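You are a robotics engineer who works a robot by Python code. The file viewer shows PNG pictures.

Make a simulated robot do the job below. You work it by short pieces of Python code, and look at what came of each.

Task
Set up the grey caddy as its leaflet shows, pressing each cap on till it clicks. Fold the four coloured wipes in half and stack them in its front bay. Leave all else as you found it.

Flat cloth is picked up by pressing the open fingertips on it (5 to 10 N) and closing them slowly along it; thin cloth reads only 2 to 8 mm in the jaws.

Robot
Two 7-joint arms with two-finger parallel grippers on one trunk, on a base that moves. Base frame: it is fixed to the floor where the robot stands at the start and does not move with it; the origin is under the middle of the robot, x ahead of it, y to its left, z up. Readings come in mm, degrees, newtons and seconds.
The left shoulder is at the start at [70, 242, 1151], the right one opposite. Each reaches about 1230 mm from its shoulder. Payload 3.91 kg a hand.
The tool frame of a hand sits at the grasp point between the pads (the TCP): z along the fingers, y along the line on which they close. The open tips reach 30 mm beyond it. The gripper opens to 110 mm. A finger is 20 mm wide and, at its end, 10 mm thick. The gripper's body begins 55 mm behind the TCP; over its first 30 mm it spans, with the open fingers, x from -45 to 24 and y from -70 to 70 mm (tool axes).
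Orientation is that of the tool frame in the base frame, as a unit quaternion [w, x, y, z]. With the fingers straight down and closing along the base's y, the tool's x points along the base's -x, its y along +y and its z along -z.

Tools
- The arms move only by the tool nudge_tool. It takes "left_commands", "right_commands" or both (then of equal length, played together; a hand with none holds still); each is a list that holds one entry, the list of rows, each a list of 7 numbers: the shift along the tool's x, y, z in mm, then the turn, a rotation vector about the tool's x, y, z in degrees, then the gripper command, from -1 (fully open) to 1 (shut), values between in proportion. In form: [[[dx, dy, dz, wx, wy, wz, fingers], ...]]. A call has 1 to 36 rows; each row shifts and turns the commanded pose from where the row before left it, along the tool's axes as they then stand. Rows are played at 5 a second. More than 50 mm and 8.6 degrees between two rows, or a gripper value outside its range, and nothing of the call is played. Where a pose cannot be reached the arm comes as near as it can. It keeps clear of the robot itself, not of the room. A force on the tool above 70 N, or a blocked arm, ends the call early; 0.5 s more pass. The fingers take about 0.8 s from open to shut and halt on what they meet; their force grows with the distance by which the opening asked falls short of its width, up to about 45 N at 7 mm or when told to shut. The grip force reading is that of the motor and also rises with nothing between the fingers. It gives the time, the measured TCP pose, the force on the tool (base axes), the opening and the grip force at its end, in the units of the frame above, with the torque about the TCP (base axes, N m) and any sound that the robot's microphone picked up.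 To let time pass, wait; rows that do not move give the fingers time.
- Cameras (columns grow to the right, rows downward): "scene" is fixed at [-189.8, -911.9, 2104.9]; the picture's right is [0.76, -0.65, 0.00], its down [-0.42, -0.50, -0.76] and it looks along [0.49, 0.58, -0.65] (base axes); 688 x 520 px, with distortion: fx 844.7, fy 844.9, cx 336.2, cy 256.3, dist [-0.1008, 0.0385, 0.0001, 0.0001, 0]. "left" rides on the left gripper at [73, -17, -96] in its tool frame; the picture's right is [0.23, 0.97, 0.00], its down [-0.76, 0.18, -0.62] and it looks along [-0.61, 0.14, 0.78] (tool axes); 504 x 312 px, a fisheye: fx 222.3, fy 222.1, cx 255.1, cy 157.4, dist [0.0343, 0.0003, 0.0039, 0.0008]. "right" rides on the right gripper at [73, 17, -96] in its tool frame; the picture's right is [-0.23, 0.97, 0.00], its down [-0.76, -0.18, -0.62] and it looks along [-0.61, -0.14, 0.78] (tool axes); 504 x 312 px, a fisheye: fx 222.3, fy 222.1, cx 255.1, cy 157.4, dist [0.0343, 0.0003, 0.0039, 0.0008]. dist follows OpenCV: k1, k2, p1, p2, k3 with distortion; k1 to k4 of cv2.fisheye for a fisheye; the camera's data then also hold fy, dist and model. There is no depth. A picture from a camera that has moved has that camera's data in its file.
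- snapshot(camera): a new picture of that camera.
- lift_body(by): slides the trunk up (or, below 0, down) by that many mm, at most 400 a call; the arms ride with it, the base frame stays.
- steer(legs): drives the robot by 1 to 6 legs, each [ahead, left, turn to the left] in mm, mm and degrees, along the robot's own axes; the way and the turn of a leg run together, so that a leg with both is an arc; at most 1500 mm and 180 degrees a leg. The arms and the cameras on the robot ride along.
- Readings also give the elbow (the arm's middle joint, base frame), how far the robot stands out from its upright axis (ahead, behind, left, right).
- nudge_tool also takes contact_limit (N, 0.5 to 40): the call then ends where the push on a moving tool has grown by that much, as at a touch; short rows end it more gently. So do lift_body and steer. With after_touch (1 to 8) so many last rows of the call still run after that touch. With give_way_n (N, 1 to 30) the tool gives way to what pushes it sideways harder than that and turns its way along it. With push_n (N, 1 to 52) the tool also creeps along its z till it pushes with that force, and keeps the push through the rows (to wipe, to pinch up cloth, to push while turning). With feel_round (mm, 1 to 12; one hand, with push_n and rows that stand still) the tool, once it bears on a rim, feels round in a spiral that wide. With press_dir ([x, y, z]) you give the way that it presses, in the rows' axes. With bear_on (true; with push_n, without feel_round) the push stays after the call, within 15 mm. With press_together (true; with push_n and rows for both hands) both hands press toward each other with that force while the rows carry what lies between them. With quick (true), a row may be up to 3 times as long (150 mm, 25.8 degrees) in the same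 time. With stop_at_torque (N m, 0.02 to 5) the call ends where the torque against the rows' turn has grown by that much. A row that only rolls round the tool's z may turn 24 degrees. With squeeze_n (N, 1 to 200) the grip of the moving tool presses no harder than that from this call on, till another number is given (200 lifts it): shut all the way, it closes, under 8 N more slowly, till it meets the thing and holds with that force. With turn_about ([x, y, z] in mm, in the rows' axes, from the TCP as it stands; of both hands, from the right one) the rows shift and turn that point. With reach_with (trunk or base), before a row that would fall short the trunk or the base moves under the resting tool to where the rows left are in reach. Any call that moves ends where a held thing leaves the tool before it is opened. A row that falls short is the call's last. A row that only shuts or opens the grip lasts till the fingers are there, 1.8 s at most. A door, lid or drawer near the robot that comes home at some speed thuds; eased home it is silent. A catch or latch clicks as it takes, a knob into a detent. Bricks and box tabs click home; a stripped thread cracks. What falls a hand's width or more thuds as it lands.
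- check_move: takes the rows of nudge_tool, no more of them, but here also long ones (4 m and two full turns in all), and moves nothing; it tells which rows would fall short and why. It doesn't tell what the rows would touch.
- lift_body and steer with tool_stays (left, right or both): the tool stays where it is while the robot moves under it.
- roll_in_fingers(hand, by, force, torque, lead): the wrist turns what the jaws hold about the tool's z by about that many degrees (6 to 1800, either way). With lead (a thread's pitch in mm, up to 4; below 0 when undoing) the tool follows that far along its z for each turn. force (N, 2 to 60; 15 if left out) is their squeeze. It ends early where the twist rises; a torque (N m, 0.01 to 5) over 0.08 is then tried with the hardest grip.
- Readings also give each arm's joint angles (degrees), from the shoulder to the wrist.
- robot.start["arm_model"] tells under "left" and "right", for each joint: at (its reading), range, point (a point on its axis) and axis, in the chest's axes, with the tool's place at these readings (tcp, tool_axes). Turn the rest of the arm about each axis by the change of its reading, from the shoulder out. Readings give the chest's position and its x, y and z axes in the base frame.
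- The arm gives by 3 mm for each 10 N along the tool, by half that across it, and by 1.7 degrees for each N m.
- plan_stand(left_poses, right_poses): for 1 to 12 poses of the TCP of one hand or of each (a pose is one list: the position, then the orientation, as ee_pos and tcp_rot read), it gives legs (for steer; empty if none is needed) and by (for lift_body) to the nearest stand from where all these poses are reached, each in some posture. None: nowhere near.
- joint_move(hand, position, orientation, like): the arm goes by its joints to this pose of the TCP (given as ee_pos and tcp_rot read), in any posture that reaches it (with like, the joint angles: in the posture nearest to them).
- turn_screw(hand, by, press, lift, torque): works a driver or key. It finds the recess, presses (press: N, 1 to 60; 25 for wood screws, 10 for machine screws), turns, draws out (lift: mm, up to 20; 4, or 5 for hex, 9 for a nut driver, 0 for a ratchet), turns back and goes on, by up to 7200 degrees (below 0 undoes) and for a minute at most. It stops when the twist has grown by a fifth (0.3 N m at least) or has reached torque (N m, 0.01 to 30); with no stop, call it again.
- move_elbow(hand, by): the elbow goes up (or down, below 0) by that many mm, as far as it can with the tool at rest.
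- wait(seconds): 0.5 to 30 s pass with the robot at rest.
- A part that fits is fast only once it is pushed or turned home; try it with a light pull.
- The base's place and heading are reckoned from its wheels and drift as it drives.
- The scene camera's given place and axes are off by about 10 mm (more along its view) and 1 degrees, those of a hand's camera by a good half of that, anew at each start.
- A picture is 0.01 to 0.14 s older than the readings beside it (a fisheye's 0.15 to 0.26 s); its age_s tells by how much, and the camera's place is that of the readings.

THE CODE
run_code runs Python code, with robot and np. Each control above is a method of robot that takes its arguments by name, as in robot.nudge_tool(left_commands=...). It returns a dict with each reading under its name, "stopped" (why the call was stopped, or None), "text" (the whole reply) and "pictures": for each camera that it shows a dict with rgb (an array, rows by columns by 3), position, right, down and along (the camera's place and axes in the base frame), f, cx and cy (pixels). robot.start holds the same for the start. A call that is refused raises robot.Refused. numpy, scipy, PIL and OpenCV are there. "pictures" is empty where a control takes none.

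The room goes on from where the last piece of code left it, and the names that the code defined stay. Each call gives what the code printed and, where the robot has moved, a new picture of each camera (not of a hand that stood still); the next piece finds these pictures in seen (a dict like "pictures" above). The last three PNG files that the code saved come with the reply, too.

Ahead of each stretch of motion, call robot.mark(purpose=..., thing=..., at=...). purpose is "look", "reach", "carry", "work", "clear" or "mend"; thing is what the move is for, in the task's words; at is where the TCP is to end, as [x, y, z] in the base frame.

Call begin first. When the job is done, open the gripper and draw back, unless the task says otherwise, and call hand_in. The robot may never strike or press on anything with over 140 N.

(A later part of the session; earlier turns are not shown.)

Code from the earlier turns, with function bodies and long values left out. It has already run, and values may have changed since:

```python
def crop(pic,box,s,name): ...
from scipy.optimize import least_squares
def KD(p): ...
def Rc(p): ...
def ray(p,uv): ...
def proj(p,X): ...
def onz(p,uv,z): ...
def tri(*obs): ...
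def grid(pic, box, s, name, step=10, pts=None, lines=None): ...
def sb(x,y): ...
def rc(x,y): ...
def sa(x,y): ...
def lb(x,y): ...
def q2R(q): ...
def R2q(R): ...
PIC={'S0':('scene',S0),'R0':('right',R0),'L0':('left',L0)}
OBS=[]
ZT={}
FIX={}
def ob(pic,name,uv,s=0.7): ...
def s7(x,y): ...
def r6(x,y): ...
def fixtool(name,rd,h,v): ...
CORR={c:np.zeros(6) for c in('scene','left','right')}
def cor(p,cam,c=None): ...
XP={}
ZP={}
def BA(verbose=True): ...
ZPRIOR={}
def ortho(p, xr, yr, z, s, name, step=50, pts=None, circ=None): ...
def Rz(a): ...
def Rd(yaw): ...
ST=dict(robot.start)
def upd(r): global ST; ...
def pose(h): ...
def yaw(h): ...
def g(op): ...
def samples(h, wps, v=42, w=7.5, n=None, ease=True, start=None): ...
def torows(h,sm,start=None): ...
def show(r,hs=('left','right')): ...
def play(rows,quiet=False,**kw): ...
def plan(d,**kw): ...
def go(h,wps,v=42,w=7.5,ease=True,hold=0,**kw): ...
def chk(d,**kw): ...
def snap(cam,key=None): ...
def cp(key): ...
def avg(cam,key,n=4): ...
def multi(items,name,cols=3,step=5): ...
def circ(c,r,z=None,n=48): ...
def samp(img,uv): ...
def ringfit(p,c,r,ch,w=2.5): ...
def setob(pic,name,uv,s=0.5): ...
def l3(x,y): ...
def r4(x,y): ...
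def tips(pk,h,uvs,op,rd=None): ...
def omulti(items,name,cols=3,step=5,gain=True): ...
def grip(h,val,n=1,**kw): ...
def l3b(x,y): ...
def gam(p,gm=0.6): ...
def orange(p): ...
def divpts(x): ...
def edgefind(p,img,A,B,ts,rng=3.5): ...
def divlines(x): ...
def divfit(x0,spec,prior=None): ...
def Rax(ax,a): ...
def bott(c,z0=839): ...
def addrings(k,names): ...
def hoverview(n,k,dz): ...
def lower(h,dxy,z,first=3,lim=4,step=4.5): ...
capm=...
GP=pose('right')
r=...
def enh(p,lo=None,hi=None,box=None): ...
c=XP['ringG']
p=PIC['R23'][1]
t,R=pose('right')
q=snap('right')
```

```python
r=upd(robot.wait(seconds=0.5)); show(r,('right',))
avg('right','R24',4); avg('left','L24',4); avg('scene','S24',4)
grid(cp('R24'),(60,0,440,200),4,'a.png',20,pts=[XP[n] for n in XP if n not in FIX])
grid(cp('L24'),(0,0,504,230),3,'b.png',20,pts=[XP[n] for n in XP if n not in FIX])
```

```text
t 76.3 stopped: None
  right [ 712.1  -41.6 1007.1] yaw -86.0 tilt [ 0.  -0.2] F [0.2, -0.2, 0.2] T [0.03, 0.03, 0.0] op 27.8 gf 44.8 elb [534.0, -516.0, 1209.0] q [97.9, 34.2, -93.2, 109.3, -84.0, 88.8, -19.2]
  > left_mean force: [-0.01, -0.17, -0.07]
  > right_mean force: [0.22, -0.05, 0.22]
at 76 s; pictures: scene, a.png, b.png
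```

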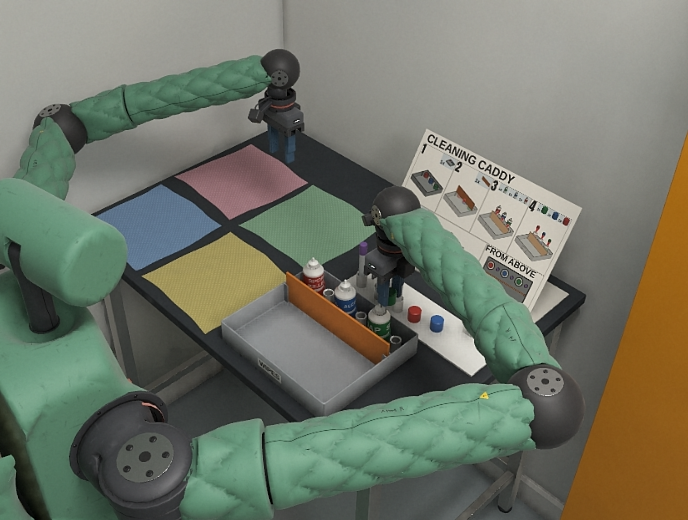

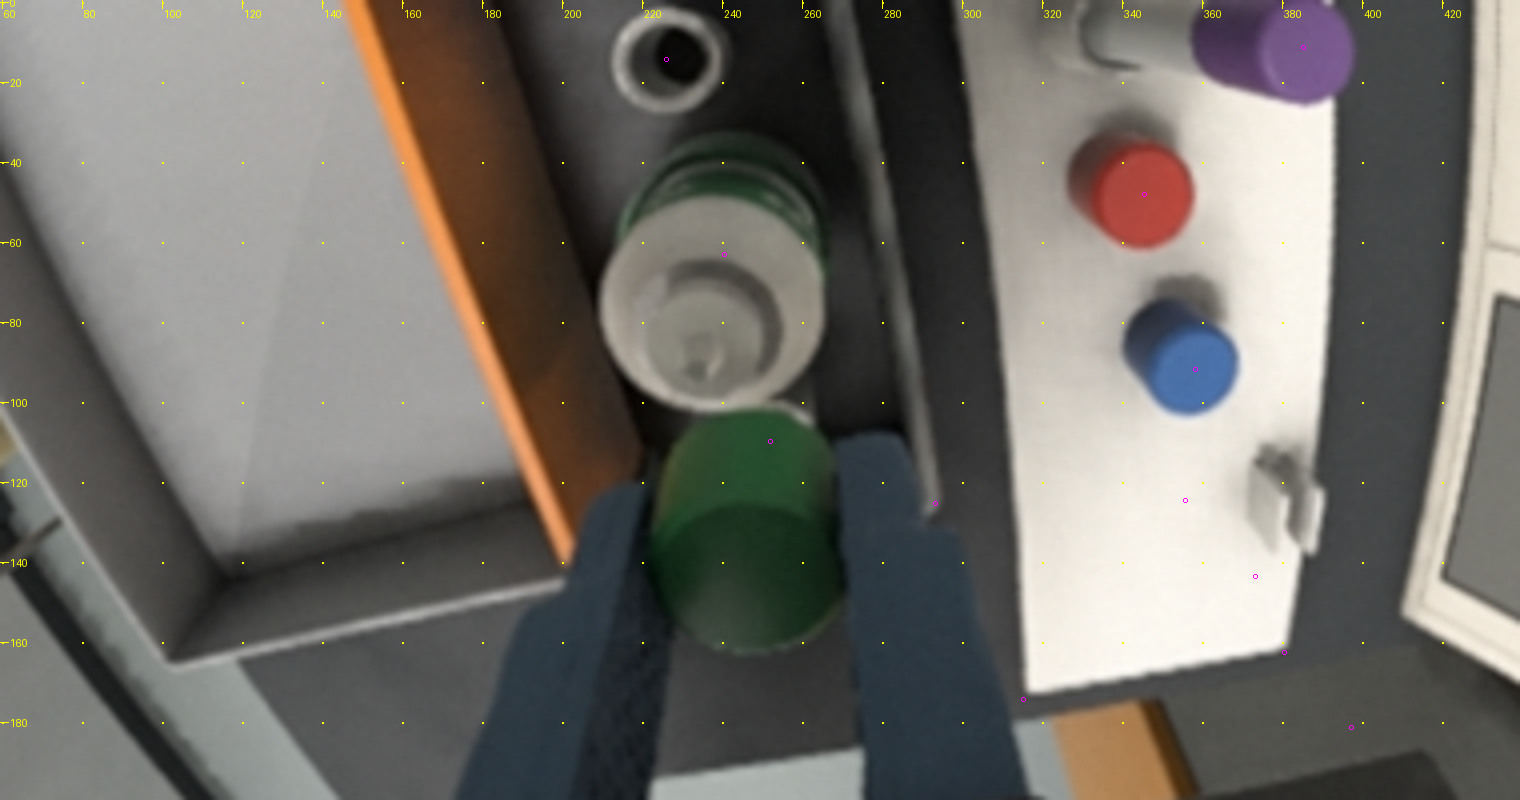

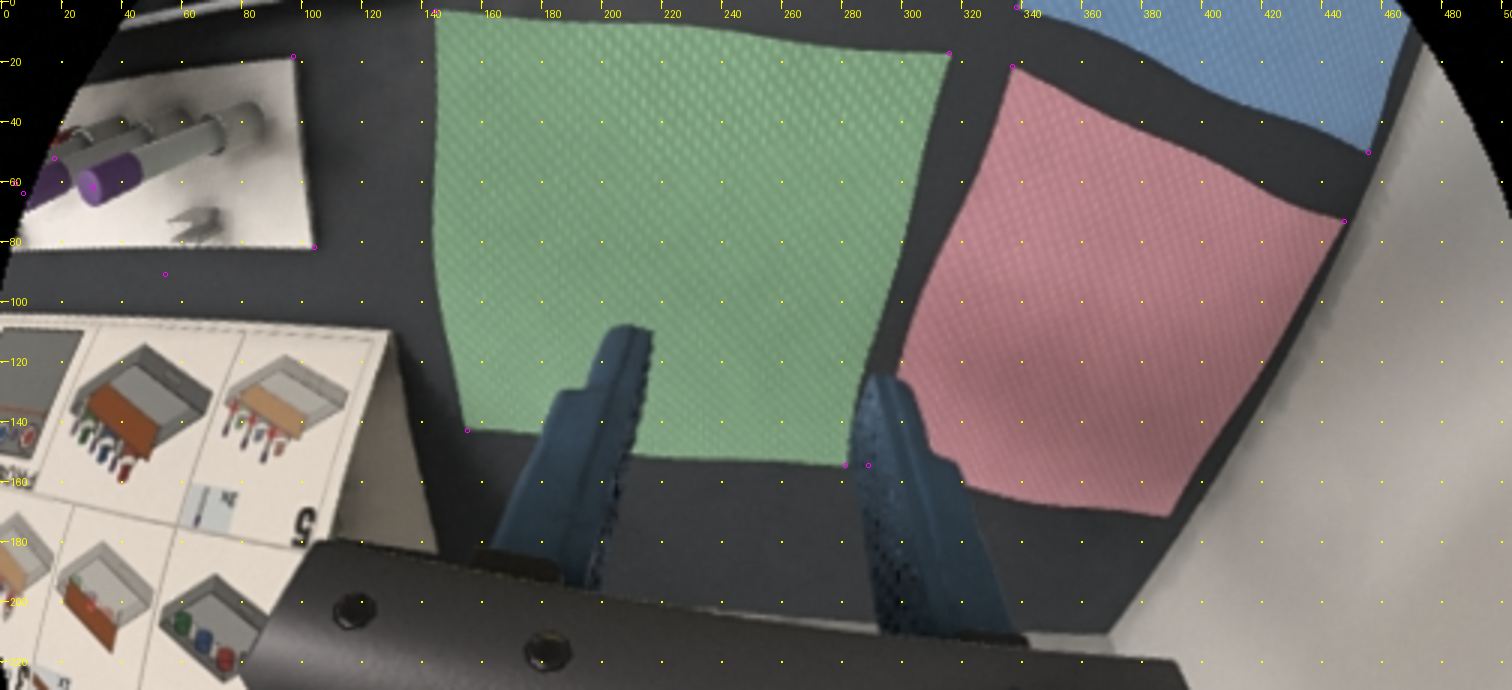

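```python
STALE={'L1':3,'R1':2,'L2':3,'L4':2,'L5':3,'R11':2,'R13':3,'R20':3,'R21':2}
OFF={}
def cp(key):
    q=cor(PIC[key][1],PIC[key][0]); q['position']=q['position']+OFF.get(key,0); return q
def BA(verbose=True):
    names=sorted({o[1] for o in OBS if o[1] not in FIX}); planes=sorted(set(ZT.values())); cams=['scene','left','right']
    bypic={}
    for o in OBS: bypic.setdefault(o[0],[]).append(o)
    hp=[k for k in bypic if PIC[k][0]!='scene']
    for n in names:
        if n not in XP:
            o=[o for o in OBS if o[1]==n][0]; XP[n]=onz(cp(o[0]),o[2],ZP.get(ZT.get(n),880))
    x0=np.r_[np.concatenate([CORR[c] for c in cams]),[ZP.get(p,880) for p in planes],np.concatenate([OFF.get(k,np.zeros(3)) for k in hp]),np.concatenate([XP[n] for n in names])]
    i1=18+len(planes); i2=i1+3*len(hp)
    def un(x):
        C={c:x[6*i:6*i+6] for i,c in enumerate(cams)}; Z=dict(zip(planes,x[18:i1])); O=dict(zip(hp,x[i1:i2].reshape(-1,3)))
        X=dict(zip(names,x[i2:].reshape(-1,3))); X.update(FIX); return C,Z,O,X
    def res(x,show=False):
        C,Z,O,X=un(x); r=[]
        for pk,oo in bypic.items():
            cam,p=PIC[pk]; o_=O.get(pk,np.zeros(3))
            e=proj(cor(p,cam,C[cam]),np.array([X[o[1]]-(0 if o[1] in FIX else o_) for o in oo]))-np.array([o[2] for o in oo])
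            r.append((e/np.array([o[3] for o in oo])[:,None]).ravel())
            if show: print(pk,'rms',np.sqrt((e**2).mean()).round(2),o_.round(1),[(o[1],ee.round(1).tolist()) for o,ee in zip(oo,e) if np.hypot(*ee)>1.5])
        r.append([(X[n][2]-Z[ZT[n]])/0.4 for n in names if n in ZT]); r.append([(Z[k]-v)/s for k,(v,s) in ZPRIOR.items()])
        r.append(C['scene']/[10,10,20,1,1,1])
        for c in('left','right'): r.append(C[c]/[5,5,8,.6,.6,.6])
        for k in hp: r.append(O[k]/STALE.get(k,.6))
        return np.concatenate(r)
    s=least_squares(res,x0,loss='soft_l1',f_scale=2,x_scale='jac',max_nfev=25)
    C,Z,O,X=un(s.x); CORR.update(C); ZP.update(Z); XP.update(X); OFF.update(O)
    if verbose: res(s.x,True); print(CORR); print({k:round(float(v),1) for k,v in ZP.items()})
def r4b(x,y): return (60+x/4-.5,y/4-.5)
p=cp('R24'); c,rr=ringfit(p,XP['tubeB'],10.6,None,2.0); setob('R24','tubeB',proj(p,c),.3)
setob('R24','capR',r4b(1145,197));setob('R24','capB',r4b(1191,371));setob('R24','penC',r4b(1305,53));setob('R24','boardFR',r4b(1028,694));setob('R24','boardBR',r4b(1287,649));setob('R24','cadFR',r4b(174,667));setob('S24','cadFR',(323.3,402.8));ZT['cadFR']='rim'
for n,xy in dict(boardFL=(294,58),boardBL=(314,247),penA=(91,188),g=(951,54),p=(1012,66),b2=(1369,153),p2=(1346,221),g2=(848,465),g4=(467,429),p4=(1168,516),tabBL=(1109,633)).items(): setob('L24',n,l3(*xy))
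setob('S0','p4',sa(685,135));setob('S0','tabBL',sa(819,51));ZT['p4']='table';ZT['tabBL']='table'
# R5 is R1 at rest
for o in [o for o in OBS if o[0]=='R1' and o[1] in('tubeC',)]:
    p=cp('R5'); c,rr=ringfit(p,XP['tubeC'],10.6,None,2.5); setob('R5','tubeC',proj(p,c),.3)
BA()
print({n:XP[n] for n in('capR','capB','ringG','ringB','ringR','tubeA','tubeB','tubeC','penA','penB','penC')})
p=cp('R24'); t=pose('right')[0]; zc=t[2]-(GP[0][2]-ZP['board']); c=XP['ringG']; zf=ZP['table']+4
omulti([(enh(p,40,170),(705,-24,zf+75),30,9,[(*c[:2],22.7)]),(enh(p,40,170),(705,-24,zf+87),30,9,[(*c[:2],14.5)]),(enh(p,70,160),(705,-24,zf+107),30,9,[(*c[:2],2)]),(enh(p,0,90),(t[0],t[1],zc),30,9,[(*t[:2],14.5)]),(enh(p,0,90),(t[0],t[1],zc+23.5),30,9,[(*t[:2],14.5)])],'a.png',3,10)
```

```text
S0 rms 0.37 [0. 0. 0.] []
L0 rms 0.36 [-0.2  0.   0.1] []
R0 rms 0.52 [-0.1 -0.4  0. ] [('rightf1', [-0.5, 1.8])]
R1 rms 0.42 [ 0.3 -0.8 -0.6] []
L1 rms 0.25 [ 0.8 -0.5 -0.6] []
S1 rms 0.15 [0. 0. 0.] []
L2 rms 0.32 [-0.8 -0.7  1.8] []
L5 rms 0.37 [ 1.4 -0.7  1.1] []
L4 rms 0.34 [-0.9 -0.1 -0.8] []
R10 rms 0.01 [0.1 0.  0. ] []
S10 rms 0.13 [0. 0. 0.] []
R13 rms 0.23 [ 0.2  0.2 -0.5] []
R11 rms 0.01 [0.3 0.4 0.3] []
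R20 rms 0.23 [-0.5 -0.3 -1.3] []
R24 rms 0.28 [ 0.4  0.6 -0.1] []
S24 rms 0.34 [0. 0. 0.] []
L24 rms 0.18 [-0.2 -0.1  0. ] []
R5 rms 0.1 [-0.3  0.3 -0. ] []
{'scene': array([ 3.84, -9.35,  5.25,  1.15,  0.65, -0.55]), 'left': array([ 2.56, -2.64, -6.71, -0.42,  0.09,  0.29]), 'right': array([ 4.69, -2.54,  7.57,  0.03, -0.03, -0.4 ])}
{'board': 844.1, 'captop': 869.3, 'divtop': 925.1, 'pentop': 962.3, 'rim': 893.3, 'ringtop': 879.0, 'table': 839.1, 'tubetop': 887.3, 'tip': 946.5}
{'capR': array([813.53, -22.14, 869.31]), 'capB': array([829.96, -73.03, 869.09]), 'ringG': array([705.66, -24.06, 878.99]), 'ringB': array([698.55,  73.6 , 879.1 ]), 'ringR': array([691.94, 171.72, 878.79]), 'tubeA': array([695.  , 123.32, 887.42]), 'tubeB': array([702.1 ,  25.44, 887.33]), 'tubeC': array([709.18, -72.46, 887.21]), 'penA': array([799.49, 131.66, 962.28]), 'penB': array([802.3 ,  76.72, 962.31]), 'penC': array([805.82,  21.73, 962.3 ])}
at 76 s; pictures: a.png
```

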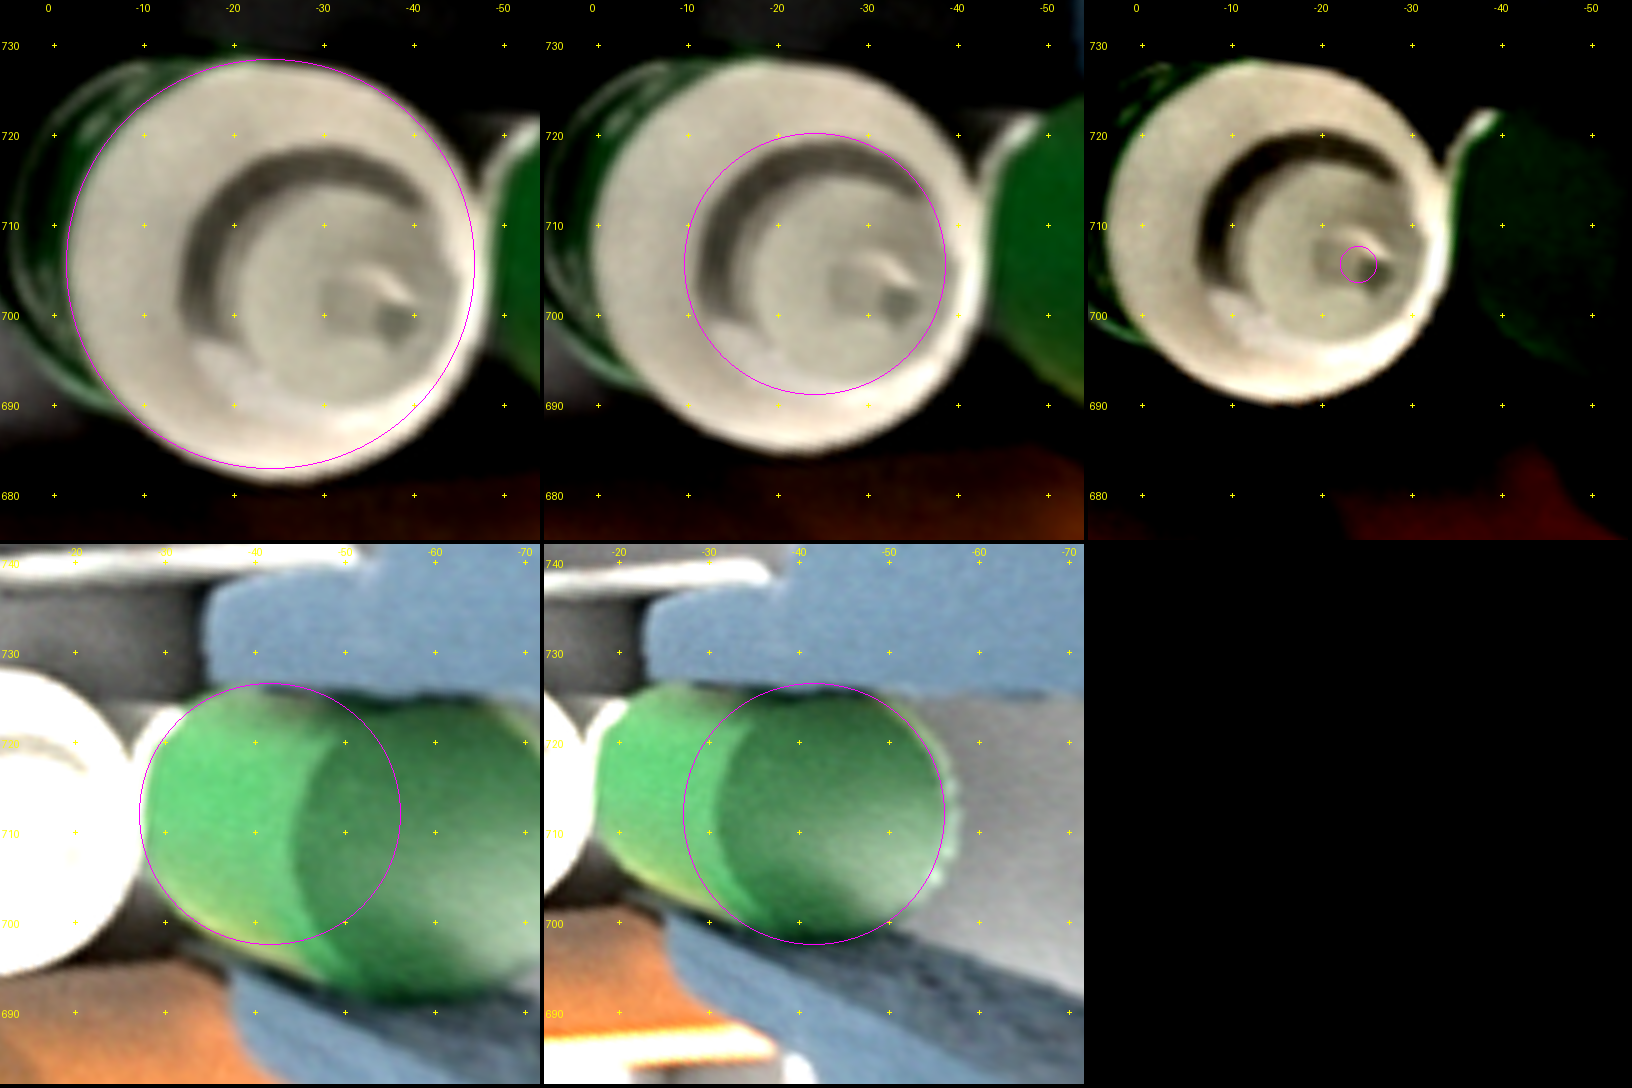

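```python
T=np.array([704.7,-24.7,0])
r=go('right',[(T+[1,-2,1003],-85.75),(T+[0,0,996],-85.75)],v=12,hold=1)
p,R=pose('right')
sm=[(T+[0,0,z],Rd(-85.75),1) for z in np.arange(992,964,-2.5)]
r=play({'right':torows('right',sm)},contact_limit=5)
```

```text
t 77.5 stopped: None
  right [704.9 -24.8 996.1] yaw -86.0 tilt [0. 0.] F [-0.1, -0.1, 0.6] T [0.0, -0.02, 0.0] op 27.8 gf 45.4 elb [541.0, -504.0, 1204.0] q [97.1, 32.8, -93.5, 109.7, -84.8, 88.2, -17.4]
  > right joints allow a turn about the tool's z of: [190.0, -150.0]
t 79.6 stopped: stopped in row 8 (right hand): the force on the tool changed by as much as was asked; the commanded pose now lies on the row's line, as far along as the tool got
  right [704.8 -24.5 980.3] yaw -85.5 tilt [0.3 0.3] F [-0.1, -0.3, 0.4] T [0.05, -0.01, -0.01] op 27.8 gf 44.8 elb [542.0, -505.0, 1195.0] q [96.0, 32.9, -93.8, 109.9, -86.2, 87.2, -17.7]
  > right joints allow a turn about the tool's z of: [190.0, -150.0]
  > stopped in row 8 (right hand): the force on the tool changed by as much as was asked; the commanded pose now lies on the row's line, as far along as the tool got
at 80 s; pictures: scene, right
```

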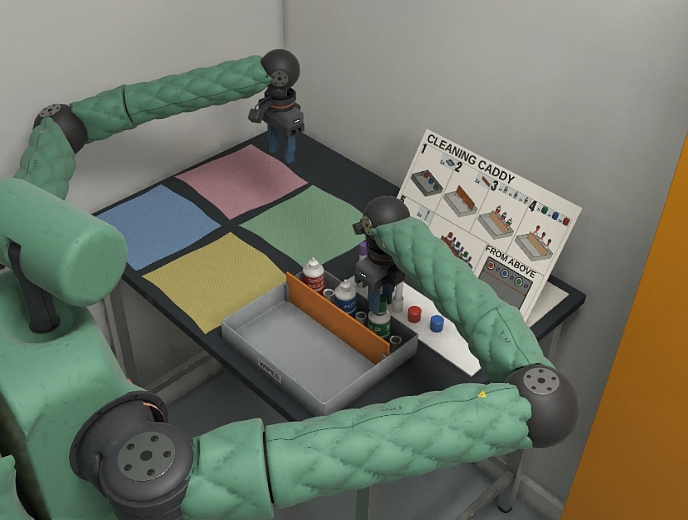

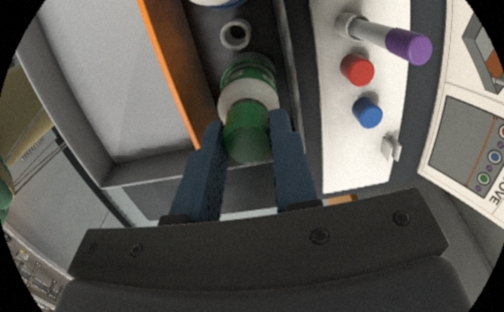

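```python
robot.mark(purpose='work',thing='green cap',at=[704.8,-24.6,970])
r=play({'right':[[0,0,2,0,0,0,1]]*12},contact_limit=35)
```

```text
t 82.3 stopped: None
  right [704.8 -24.5 970. ] yaw -85.2 tilt [0.3 0.5] F [-1.2, -2.3, 34.0] T [0.01, 0.08, 0.05] op 27.8 gf 45.0 elb [543.0, -505.0, 1187.0] q [95.0, 32.9, -94.1, 109.6, -87.1, 86.5, -18.2]
  > right joints allow a turn about the tool's z of: [190.0, -150.0]
  > heard: snap
at 82 s; pictures: scene, right
```

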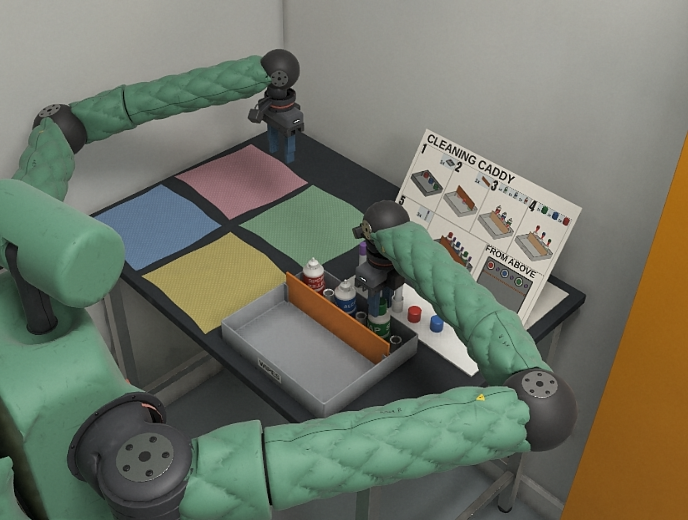

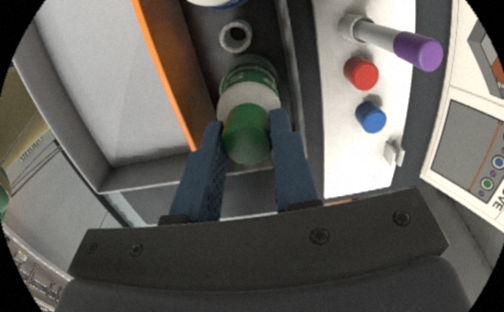

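```python
r=play({'right':[[0,0,-6,0,0,0,1],[0,0,-6,0,0,0,1],[0,0,-4,0,0,0,1],[0,0,-2.5,0,0,0,1]]+[[0,0,0,0,0,0,1]]*3})
```

```text
t 83.8 stopped: None
  right [705.  -24.3 974.3] yaw -85.5 tilt [0.3 0.3] F [-0.2, -0.1, -0.8] T [0.02, -0.04, -0.01] op 27.5 gf 45.4 elb [542.0, -505.0, 1190.0] q [95.4, 32.9, -93.8, 109.9, -86.7, 87.1, -17.7]
  > left_mean force: [-0.01, -0.21, 0.05]
  > right_mean force: [-0.19, -0.11, -0.77]
  > right joints allow a turn about the tool's z of: [190.0, -150.0]
at 84 s; pictures: scene, right
```

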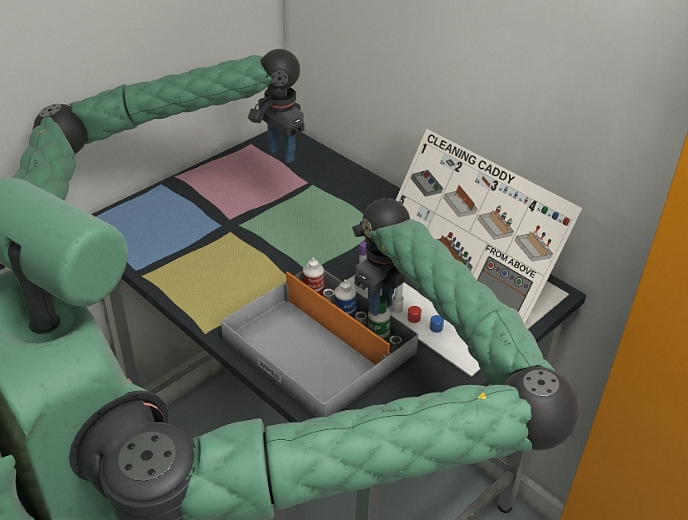

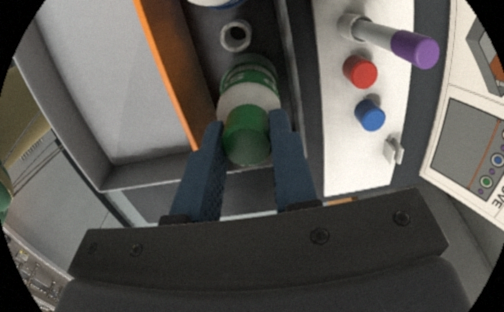

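```python
r=play({'right':[[0,0,3.5,0,0,0,1],[0,0,0,0,0,0,g(40)]]})
def tocap(n,key):
    c=XP[n]; p,R=pose('right')
    r=go('right',[(p+[0,0,22],-85.75,g(40)),(p*[1,1,0]+[25,-10,1008],-85.75),((c[0]-12,c[1]+2,1003),-85.75),((c[0],c[1],960),-85.75),((c[0],c[1],884),-85.75)],v=34,hold=2)
    avg('right',key,3)
    def capm(c,z0=844.1): return [circ(c,14.5,z0),circ(c,13.7,z0+25)]
    grid(cp(key),(150,40,350,230),5,'a.png',20,lines=capm(c))
robot.mark(purpose='reach',thing='blue cap',at=[830,-73,884])
tocap('capB','R25')
```

```text
t 84.7 stopped: None
  right [704.5 -25.1 971.6] yaw -85.5 tilt [0.2 0.2] F [-0.1, -0.2, 0.3] T [0.02, -0.02, 0.0] op 40.5 gf 0.1 elb [542.0, -506.0, 1188.0] q [95.2, 32.9, -93.9, 110.0, -86.9, 87.0, -17.7]
  > right joints allow a turn about the tool's z of: [190.0, -150.0]
t 87.2 stopped: None
  right [829.9 -72.8 883.2] yaw -85.5 tilt [-0.1 -0.2] F [-0.1, -0.4, 0.0] T [0.05, -0.02, -0.01] op 40.5 gf 0.0 elb [551.0, -493.0, 1143.0] q [90.0, 31.4, -97.0, 93.0, -90.8, 82.8, -32.9]
  > left_mean force: [-0.11, -0.1, 0.05]
  > right_mean force: [-0.04, -0.27, 0.06]
  > right joints allow a turn about the tool's z of: [200.0, -130.0]
at 87 s; pictures: scene, right, a.png
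```

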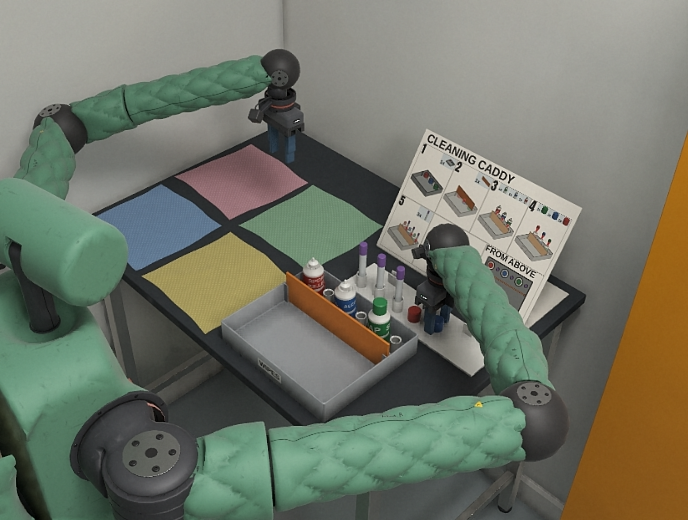

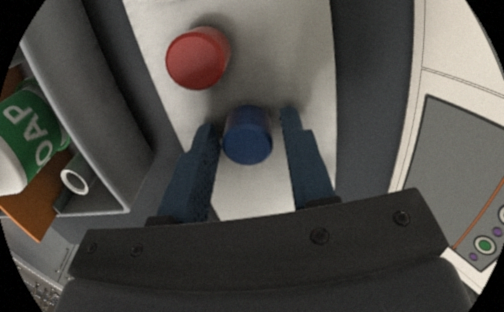

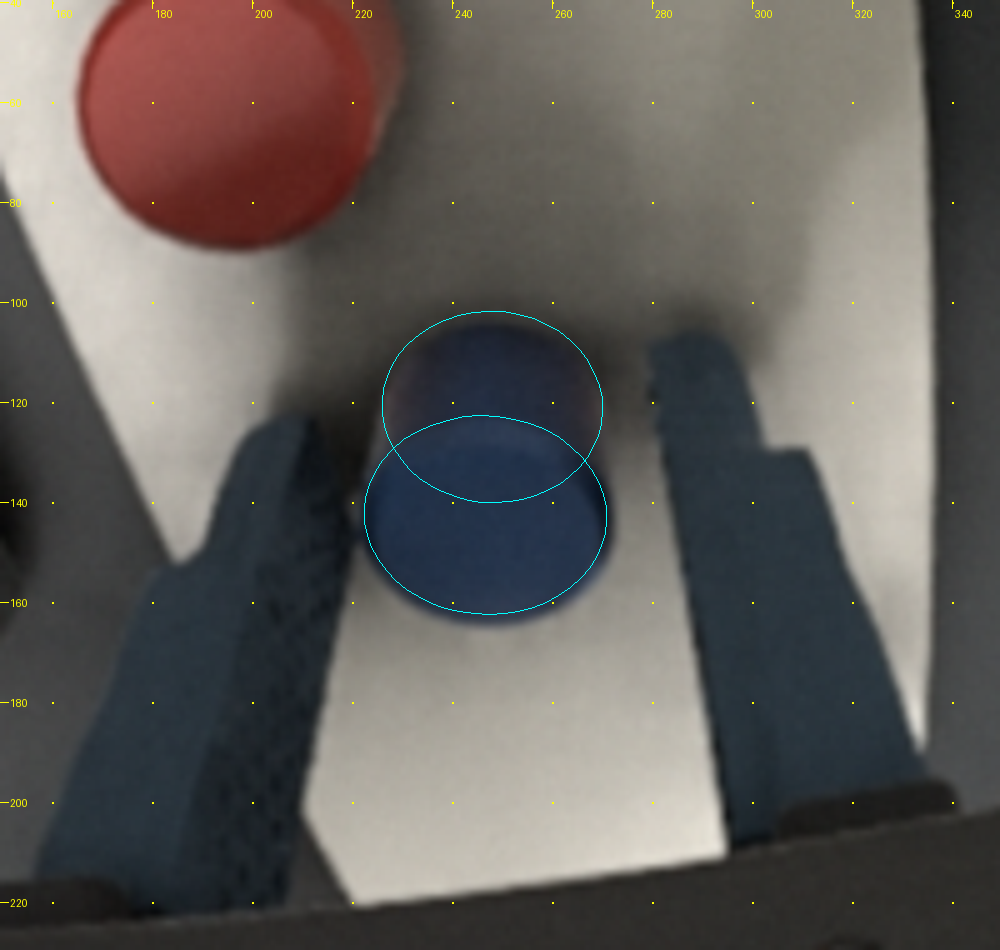

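```python
def capview(n,key):
    p=cp(key); t=pose('right')[0]; zc=t[2]-(GP[0][2]-ZP['board']); c=XP[n]; zf=ZP['table']+4
    omulti([(enh(p,40,190),(c[0],c[1],zf+75),30,9,[(*c[:2],22.7)]),(enh(p,40,190),(c[0],c[1],zf+87),30,9,[(*c[:2],14.5)]),(enh(p,60,190),(c[0],c[1],zf+108),30,9,[(*c[:2],2)]),(enh(p,0,120),(t[0],t[1],zc),30,9,[(*t[:2],14.5)]),(enh(p,0,120),(t[0],t[1],zc+25),30,9,[(*t[:2],14.5)])],'a.png',3,10); print(c,t)
r=grip('right',1)
GP=pose('right')
if ST['right_opening']>20:
    robot.mark(purpose='carry',thing='blue cap',at=[698.5,73.6,970])
    r=go('right',[((829,-73,945),-85.75),((780,-45,1014),-85.75),((725,25,1016),-85.75),((703,56,1007),-85.75)],v=38,hold=2)
    avg('right','R26',4); capview('ringB','R26')
```

```text
t 87.7 stopped: None
  right [830.4 -72.6 883.7] yaw -85.5 tilt [-0.2 -0.2] F [-0.1, -0.4, 0.2] T [0.06, -0.03, -0.01] op 27.2 gf 44.7 elb [551.0, -492.0, 1143.0] q [90.1, 31.3, -97.0, 92.9, -90.8, 83.0, -32.9]
  > left_mean force: [-0.1, -0.11, 0.07]
  > right_mean force: [-0.18, -0.38, 0.22]
  > right joints allow a turn about the tool's z of: [200.0, -130.0]
t 90.2 stopped: None
  right [ 702.6   56.6 1006.6] yaw -85.9 tilt [0.1 0.1] F [0.1, -0.3, 0.4] T [0.04, 0.01, -0.01] op 27.2 gf 45.0 elb [573.0, -434.0, 1211.0] q [97.5, 24.6, -92.5, 105.5, -83.9, 88.4, -13.3]
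  > left_mean force: [-0.06, -0.14, 0.1]
  > right_mean force: [-0.09, -0.08, 0.34]
  > right joints allow a turn about the tool's z of: [190.0, -150.0]
[698.55  73.6  879.1 ] [ 702.6   56.6 1006.6]
at 90 s; pictures: scene, right, a.png
```

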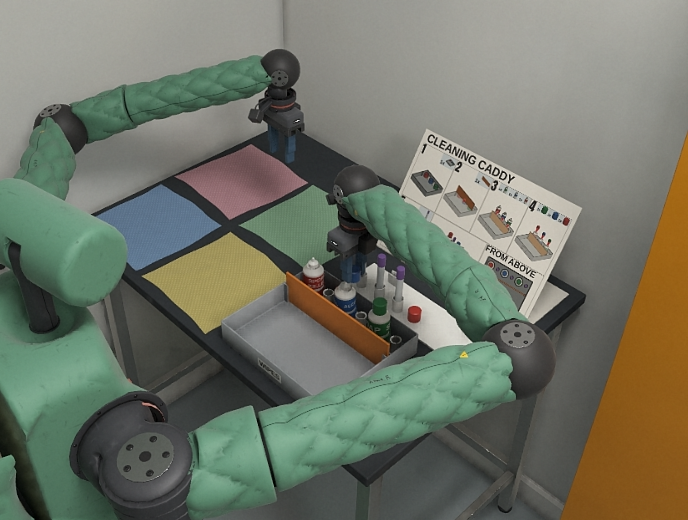

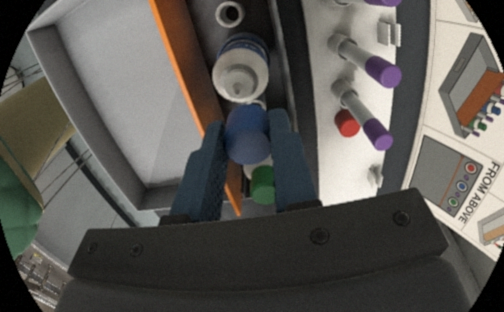

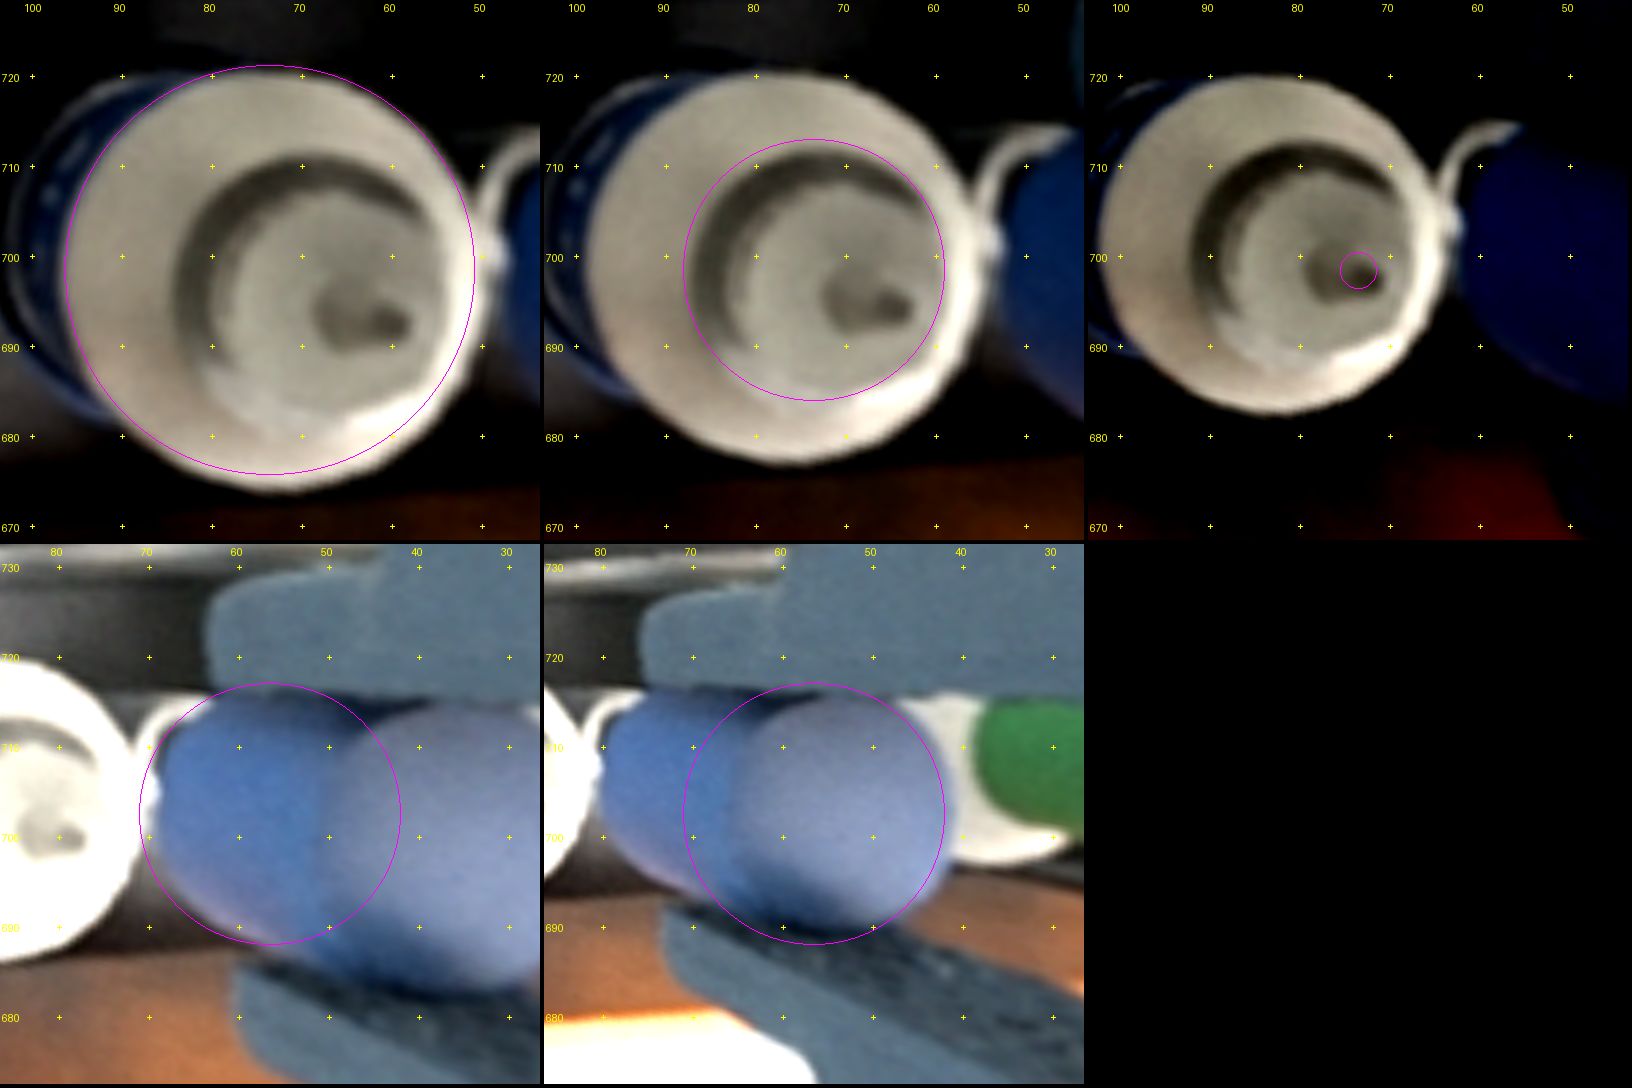

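```python
def presscap(T,thing):
    T=np.array([T[0],T[1],0.]); dz=GP[0][2]-884.4
    r=go('right',[(T+[.7,-2,1002+dz],-85.75),(T+[0,0,992+dz],-85.75)],v=12,hold=0)
    robot.mark(purpose='work',thing=thing,at=[float(T[0]),float(T[1]),970])
    sm=[(T+[0,0,z+dz],Rd(-85.75),1) for z in [988,984,981,978,975.5,973,970.5,968,965.5,963,961,959,957.5,956.5]]
    r=play({'right':torows('right',sm)},contact_limit=38)
    return r
def pull():
    f=ST['right_ft_force'][2]; up=max(f,0)*0.4+4
    return play({'right':[[0,0,-up*k,0,0,0,1] for k in (.35,.35,.2,.1)]+[[0,0,0,0,0,0,1]]*3})
r=presscap((697.5,74.9),'blue cap')
if 'snap' in r['text']: r=pull()
```

```text
t 91.2 stopped: None
  right [697.3  75.  991. ] yaw -86.0 tilt [0. 0.] F [0.2, -0.2, 0.4] T [0.03, 0.02, 0.0] op 27.2 gf 44.8 elb [580.0, -418.0, 1203.0] q [96.5, 22.8, -93.0, 105.1, -84.9, 87.7, -11.9]
  > right joints allow a turn about the tool's z of: [210.0, -150.0]
t 94.9 stopped: stopped in row 14 (right hand): the force on the tool changed by as much as was asked; the commanded pose now lies on the row's line, as far along as the tool got
  right [698.7  75.3 972.6] yaw -85.4 tilt [-0.2 -0. ] F [-1.0, 0.3, 2.5] T [0.03, -0.01, 0.0] op 27.2 gf 45.1 elb [581.0, -417.0, 1191.0] q [95.3, 22.7, -93.5, 104.9, -86.1, 87.1, -12.5]
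  > right joints allow a turn about the tool's z of: [180.0, -150.0]
  > heard: snap
  > stopped in row 14 (right hand): the force on the tool changed by as much as was asked; the commanded pose now lies on the row's line, as far along as the tool got
t 96.3 stopped: None
  right [698.   74.8 976.5] yaw -85.4 tilt [0. 0.] F [-0.1, -0.1, -1.0] T [0.0, -0.02, -0.01] op 27.2 gf 45.3 elb [581.0, -418.0, 1194.0] q [95.5, 22.8, -93.4, 105.1, -86.0, 87.2, -12.4]
  > left_mean force: [0.05, -0.19, 0.06]
  > right_mean force: [-0.08, -0.16, -1.0]
  > right joints allow a turn about the tool's z of: [180.0, -150.0]
at 96 s; pictures: scene, right
```

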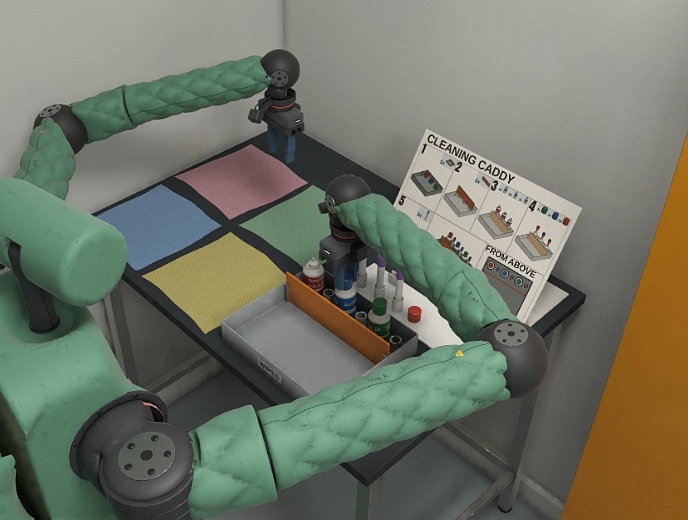

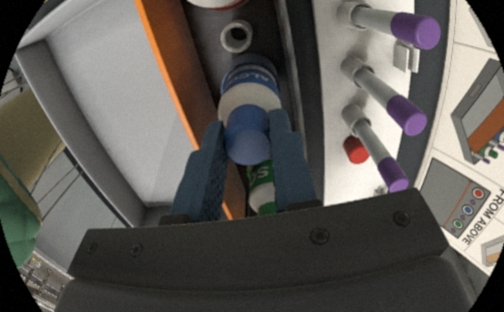

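```python
avg('right','R27',4)
r=play({'right':[[0,0,3.6,0,0,0,1],[0,0,0,0,0,0,g(40)]]})
robot.mark(purpose='reach',thing='red cap',at=[813.5,-22.3,884])
c=XP['capR']; p,R=pose('right')
r=go('right',[(p+[0,0,22],-85.75,g(40)),(p*[1,1,0]+[25,-30,1010],-87),((c[0]-14,c[1]-3,1006),-91),((c[0],c[1]-.6,965),-92),((c[0],c[1]-.6,912),-92)],v=34)
r=go('right',[((c[0],c[1]-.6,884),-92)],v=5,ease=False,contact_limit=3,hold=2)
avg('right','R28',3)
def capm(c,z0=844.1): return [circ(c,14.5,z0),circ(c,13.7,z0+25)]
grid(cp('R28'),(150,40,350,230),5,'a.png',20,lines=capm(c))
```

```text
t 97.2 stopped: None
  right [697.5  75.2 973.9] yaw -85.4 tilt [ 0.  -0.2] F [-0.2, 0.1, 0.4] T [-0.01, -0.03, 0.0] op 40.2 gf 0.2 elb [581.0, -417.0, 1192.0] q [95.3, 22.7, -93.5, 105.2, -86.2, 87.2, -12.4]
  > right joints allow a turn about the tool's z of: [180.0, -150.0]
t 99.7 stopped: None
  right [814.1 -23.3 910.8] yaw -92.1 tilt [0.2 0.3] F [0.3, -0.1, 0.5] T [0.02, 0.04, 0.0] op 40.2 gf 0.0 elb [564.0, -466.0, 1153.0] q [91.2, 28.2, -95.5, 94.1, -89.9, 84.3, -22.0]
  > right joints allow a turn about the tool's z of: [190.0, -140.0]
t 101.4 stopped: None
  right [813.3 -22.8 884.1] yaw -92.1 tilt [-0.2 -0.2] F [0.0, -0.1, 0.5] T [0.02, -0.01, -0.01] op 40.2 gf 0.0 elb [565.0, -462.0, 1140.0] q [89.7, 27.8, -96.3, 93.6, -91.0, 83.4, -22.0]
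  > left_mean force: [-0.1, -0.11, 0.17]
  > right_mean force: [-0.02, -0.19, 0.39]
  > right joints allow a turn about the tool's z of: [190.0, -140.0]
at 101 s; pictures: scene, right, a.png
```

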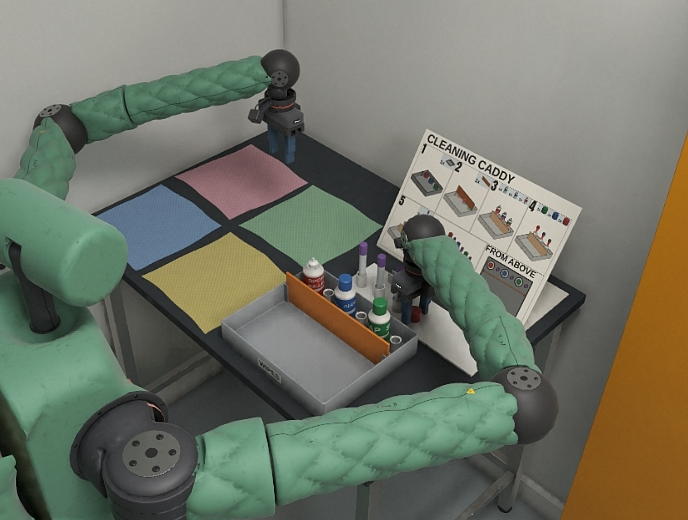

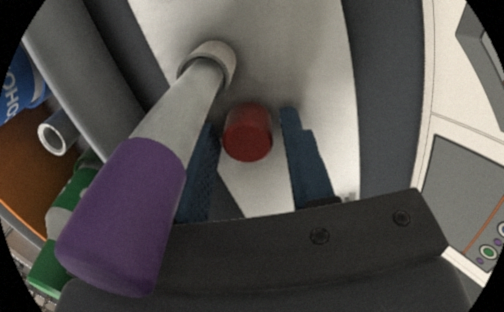

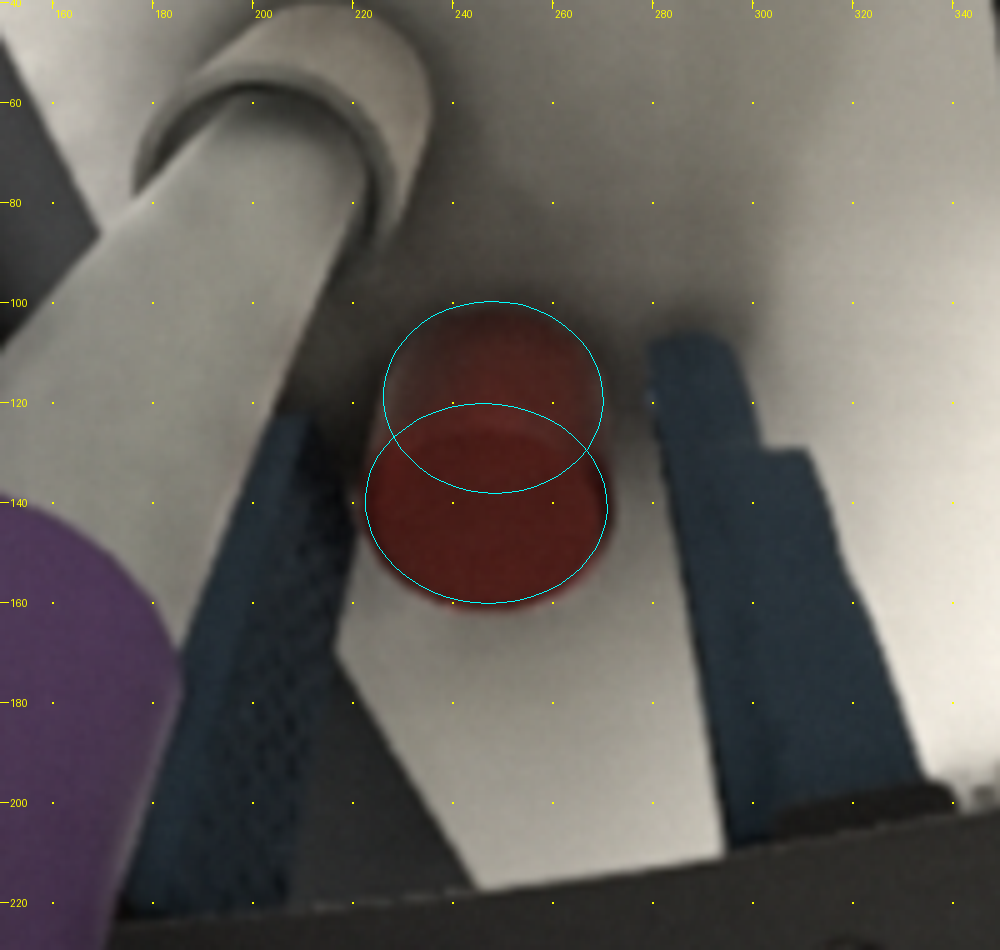

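```python
r=grip('right',1)
GP=pose('right')
if ST['right_opening']>20:
    robot.mark(purpose='carry',thing='red cap',at=[692,171.7,970])
    r=go('right',[((813.3,-24,960),-92),((790,-18,1016),-90),((725,90,1018),-87),((696,154,1007),-85.75)],v=38,hold=2)
    avg('right','R29',4); capview('ringR','R29')
```

```text
t 102.2 stopped: None
  right [813.6 -22.7 883.7] yaw -92.1 tilt [-0.3 -0.2] F [-0.1, 0.0, 0.7] T [0.01, -0.03, -0.01] op 27.2 gf 44.5 elb [566.0, -462.0, 1139.0] q [89.7, 27.7, -96.3, 93.5, -91.0, 83.5, -22.1]
  > left_mean force: [-0.1, -0.12, 0.14]
  > right_mean force: [-0.1, -0.1, 0.64]
  > right joints allow a turn about the tool's z of: [190.0, -140.0]
t 105.2 stopped: None
  right [ 695.3  153.6 1007.2] yaw -85.7 tilt [0.1 0.2] F [0.1, -0.1, 0.3] T [0.02, 0.0, 0.0] op 27.2 gf 44.9 elb [599.0, -345.0, 1208.0] q [96.7, 14.8, -91.4, 99.5, -84.2, 88.8, -9.7]
  > left_mean force: [0.03, -0.16, 0.17]
  > right_mean force: [0.1, 0.01, 0.23]
  > right joints allow a turn about the tool's z of: [180.0, -160.0]
[691.94 171.72 878.79] [ 695.3  153.6 1007.2]
at 105 s; pictures: scene, right, a.png
```

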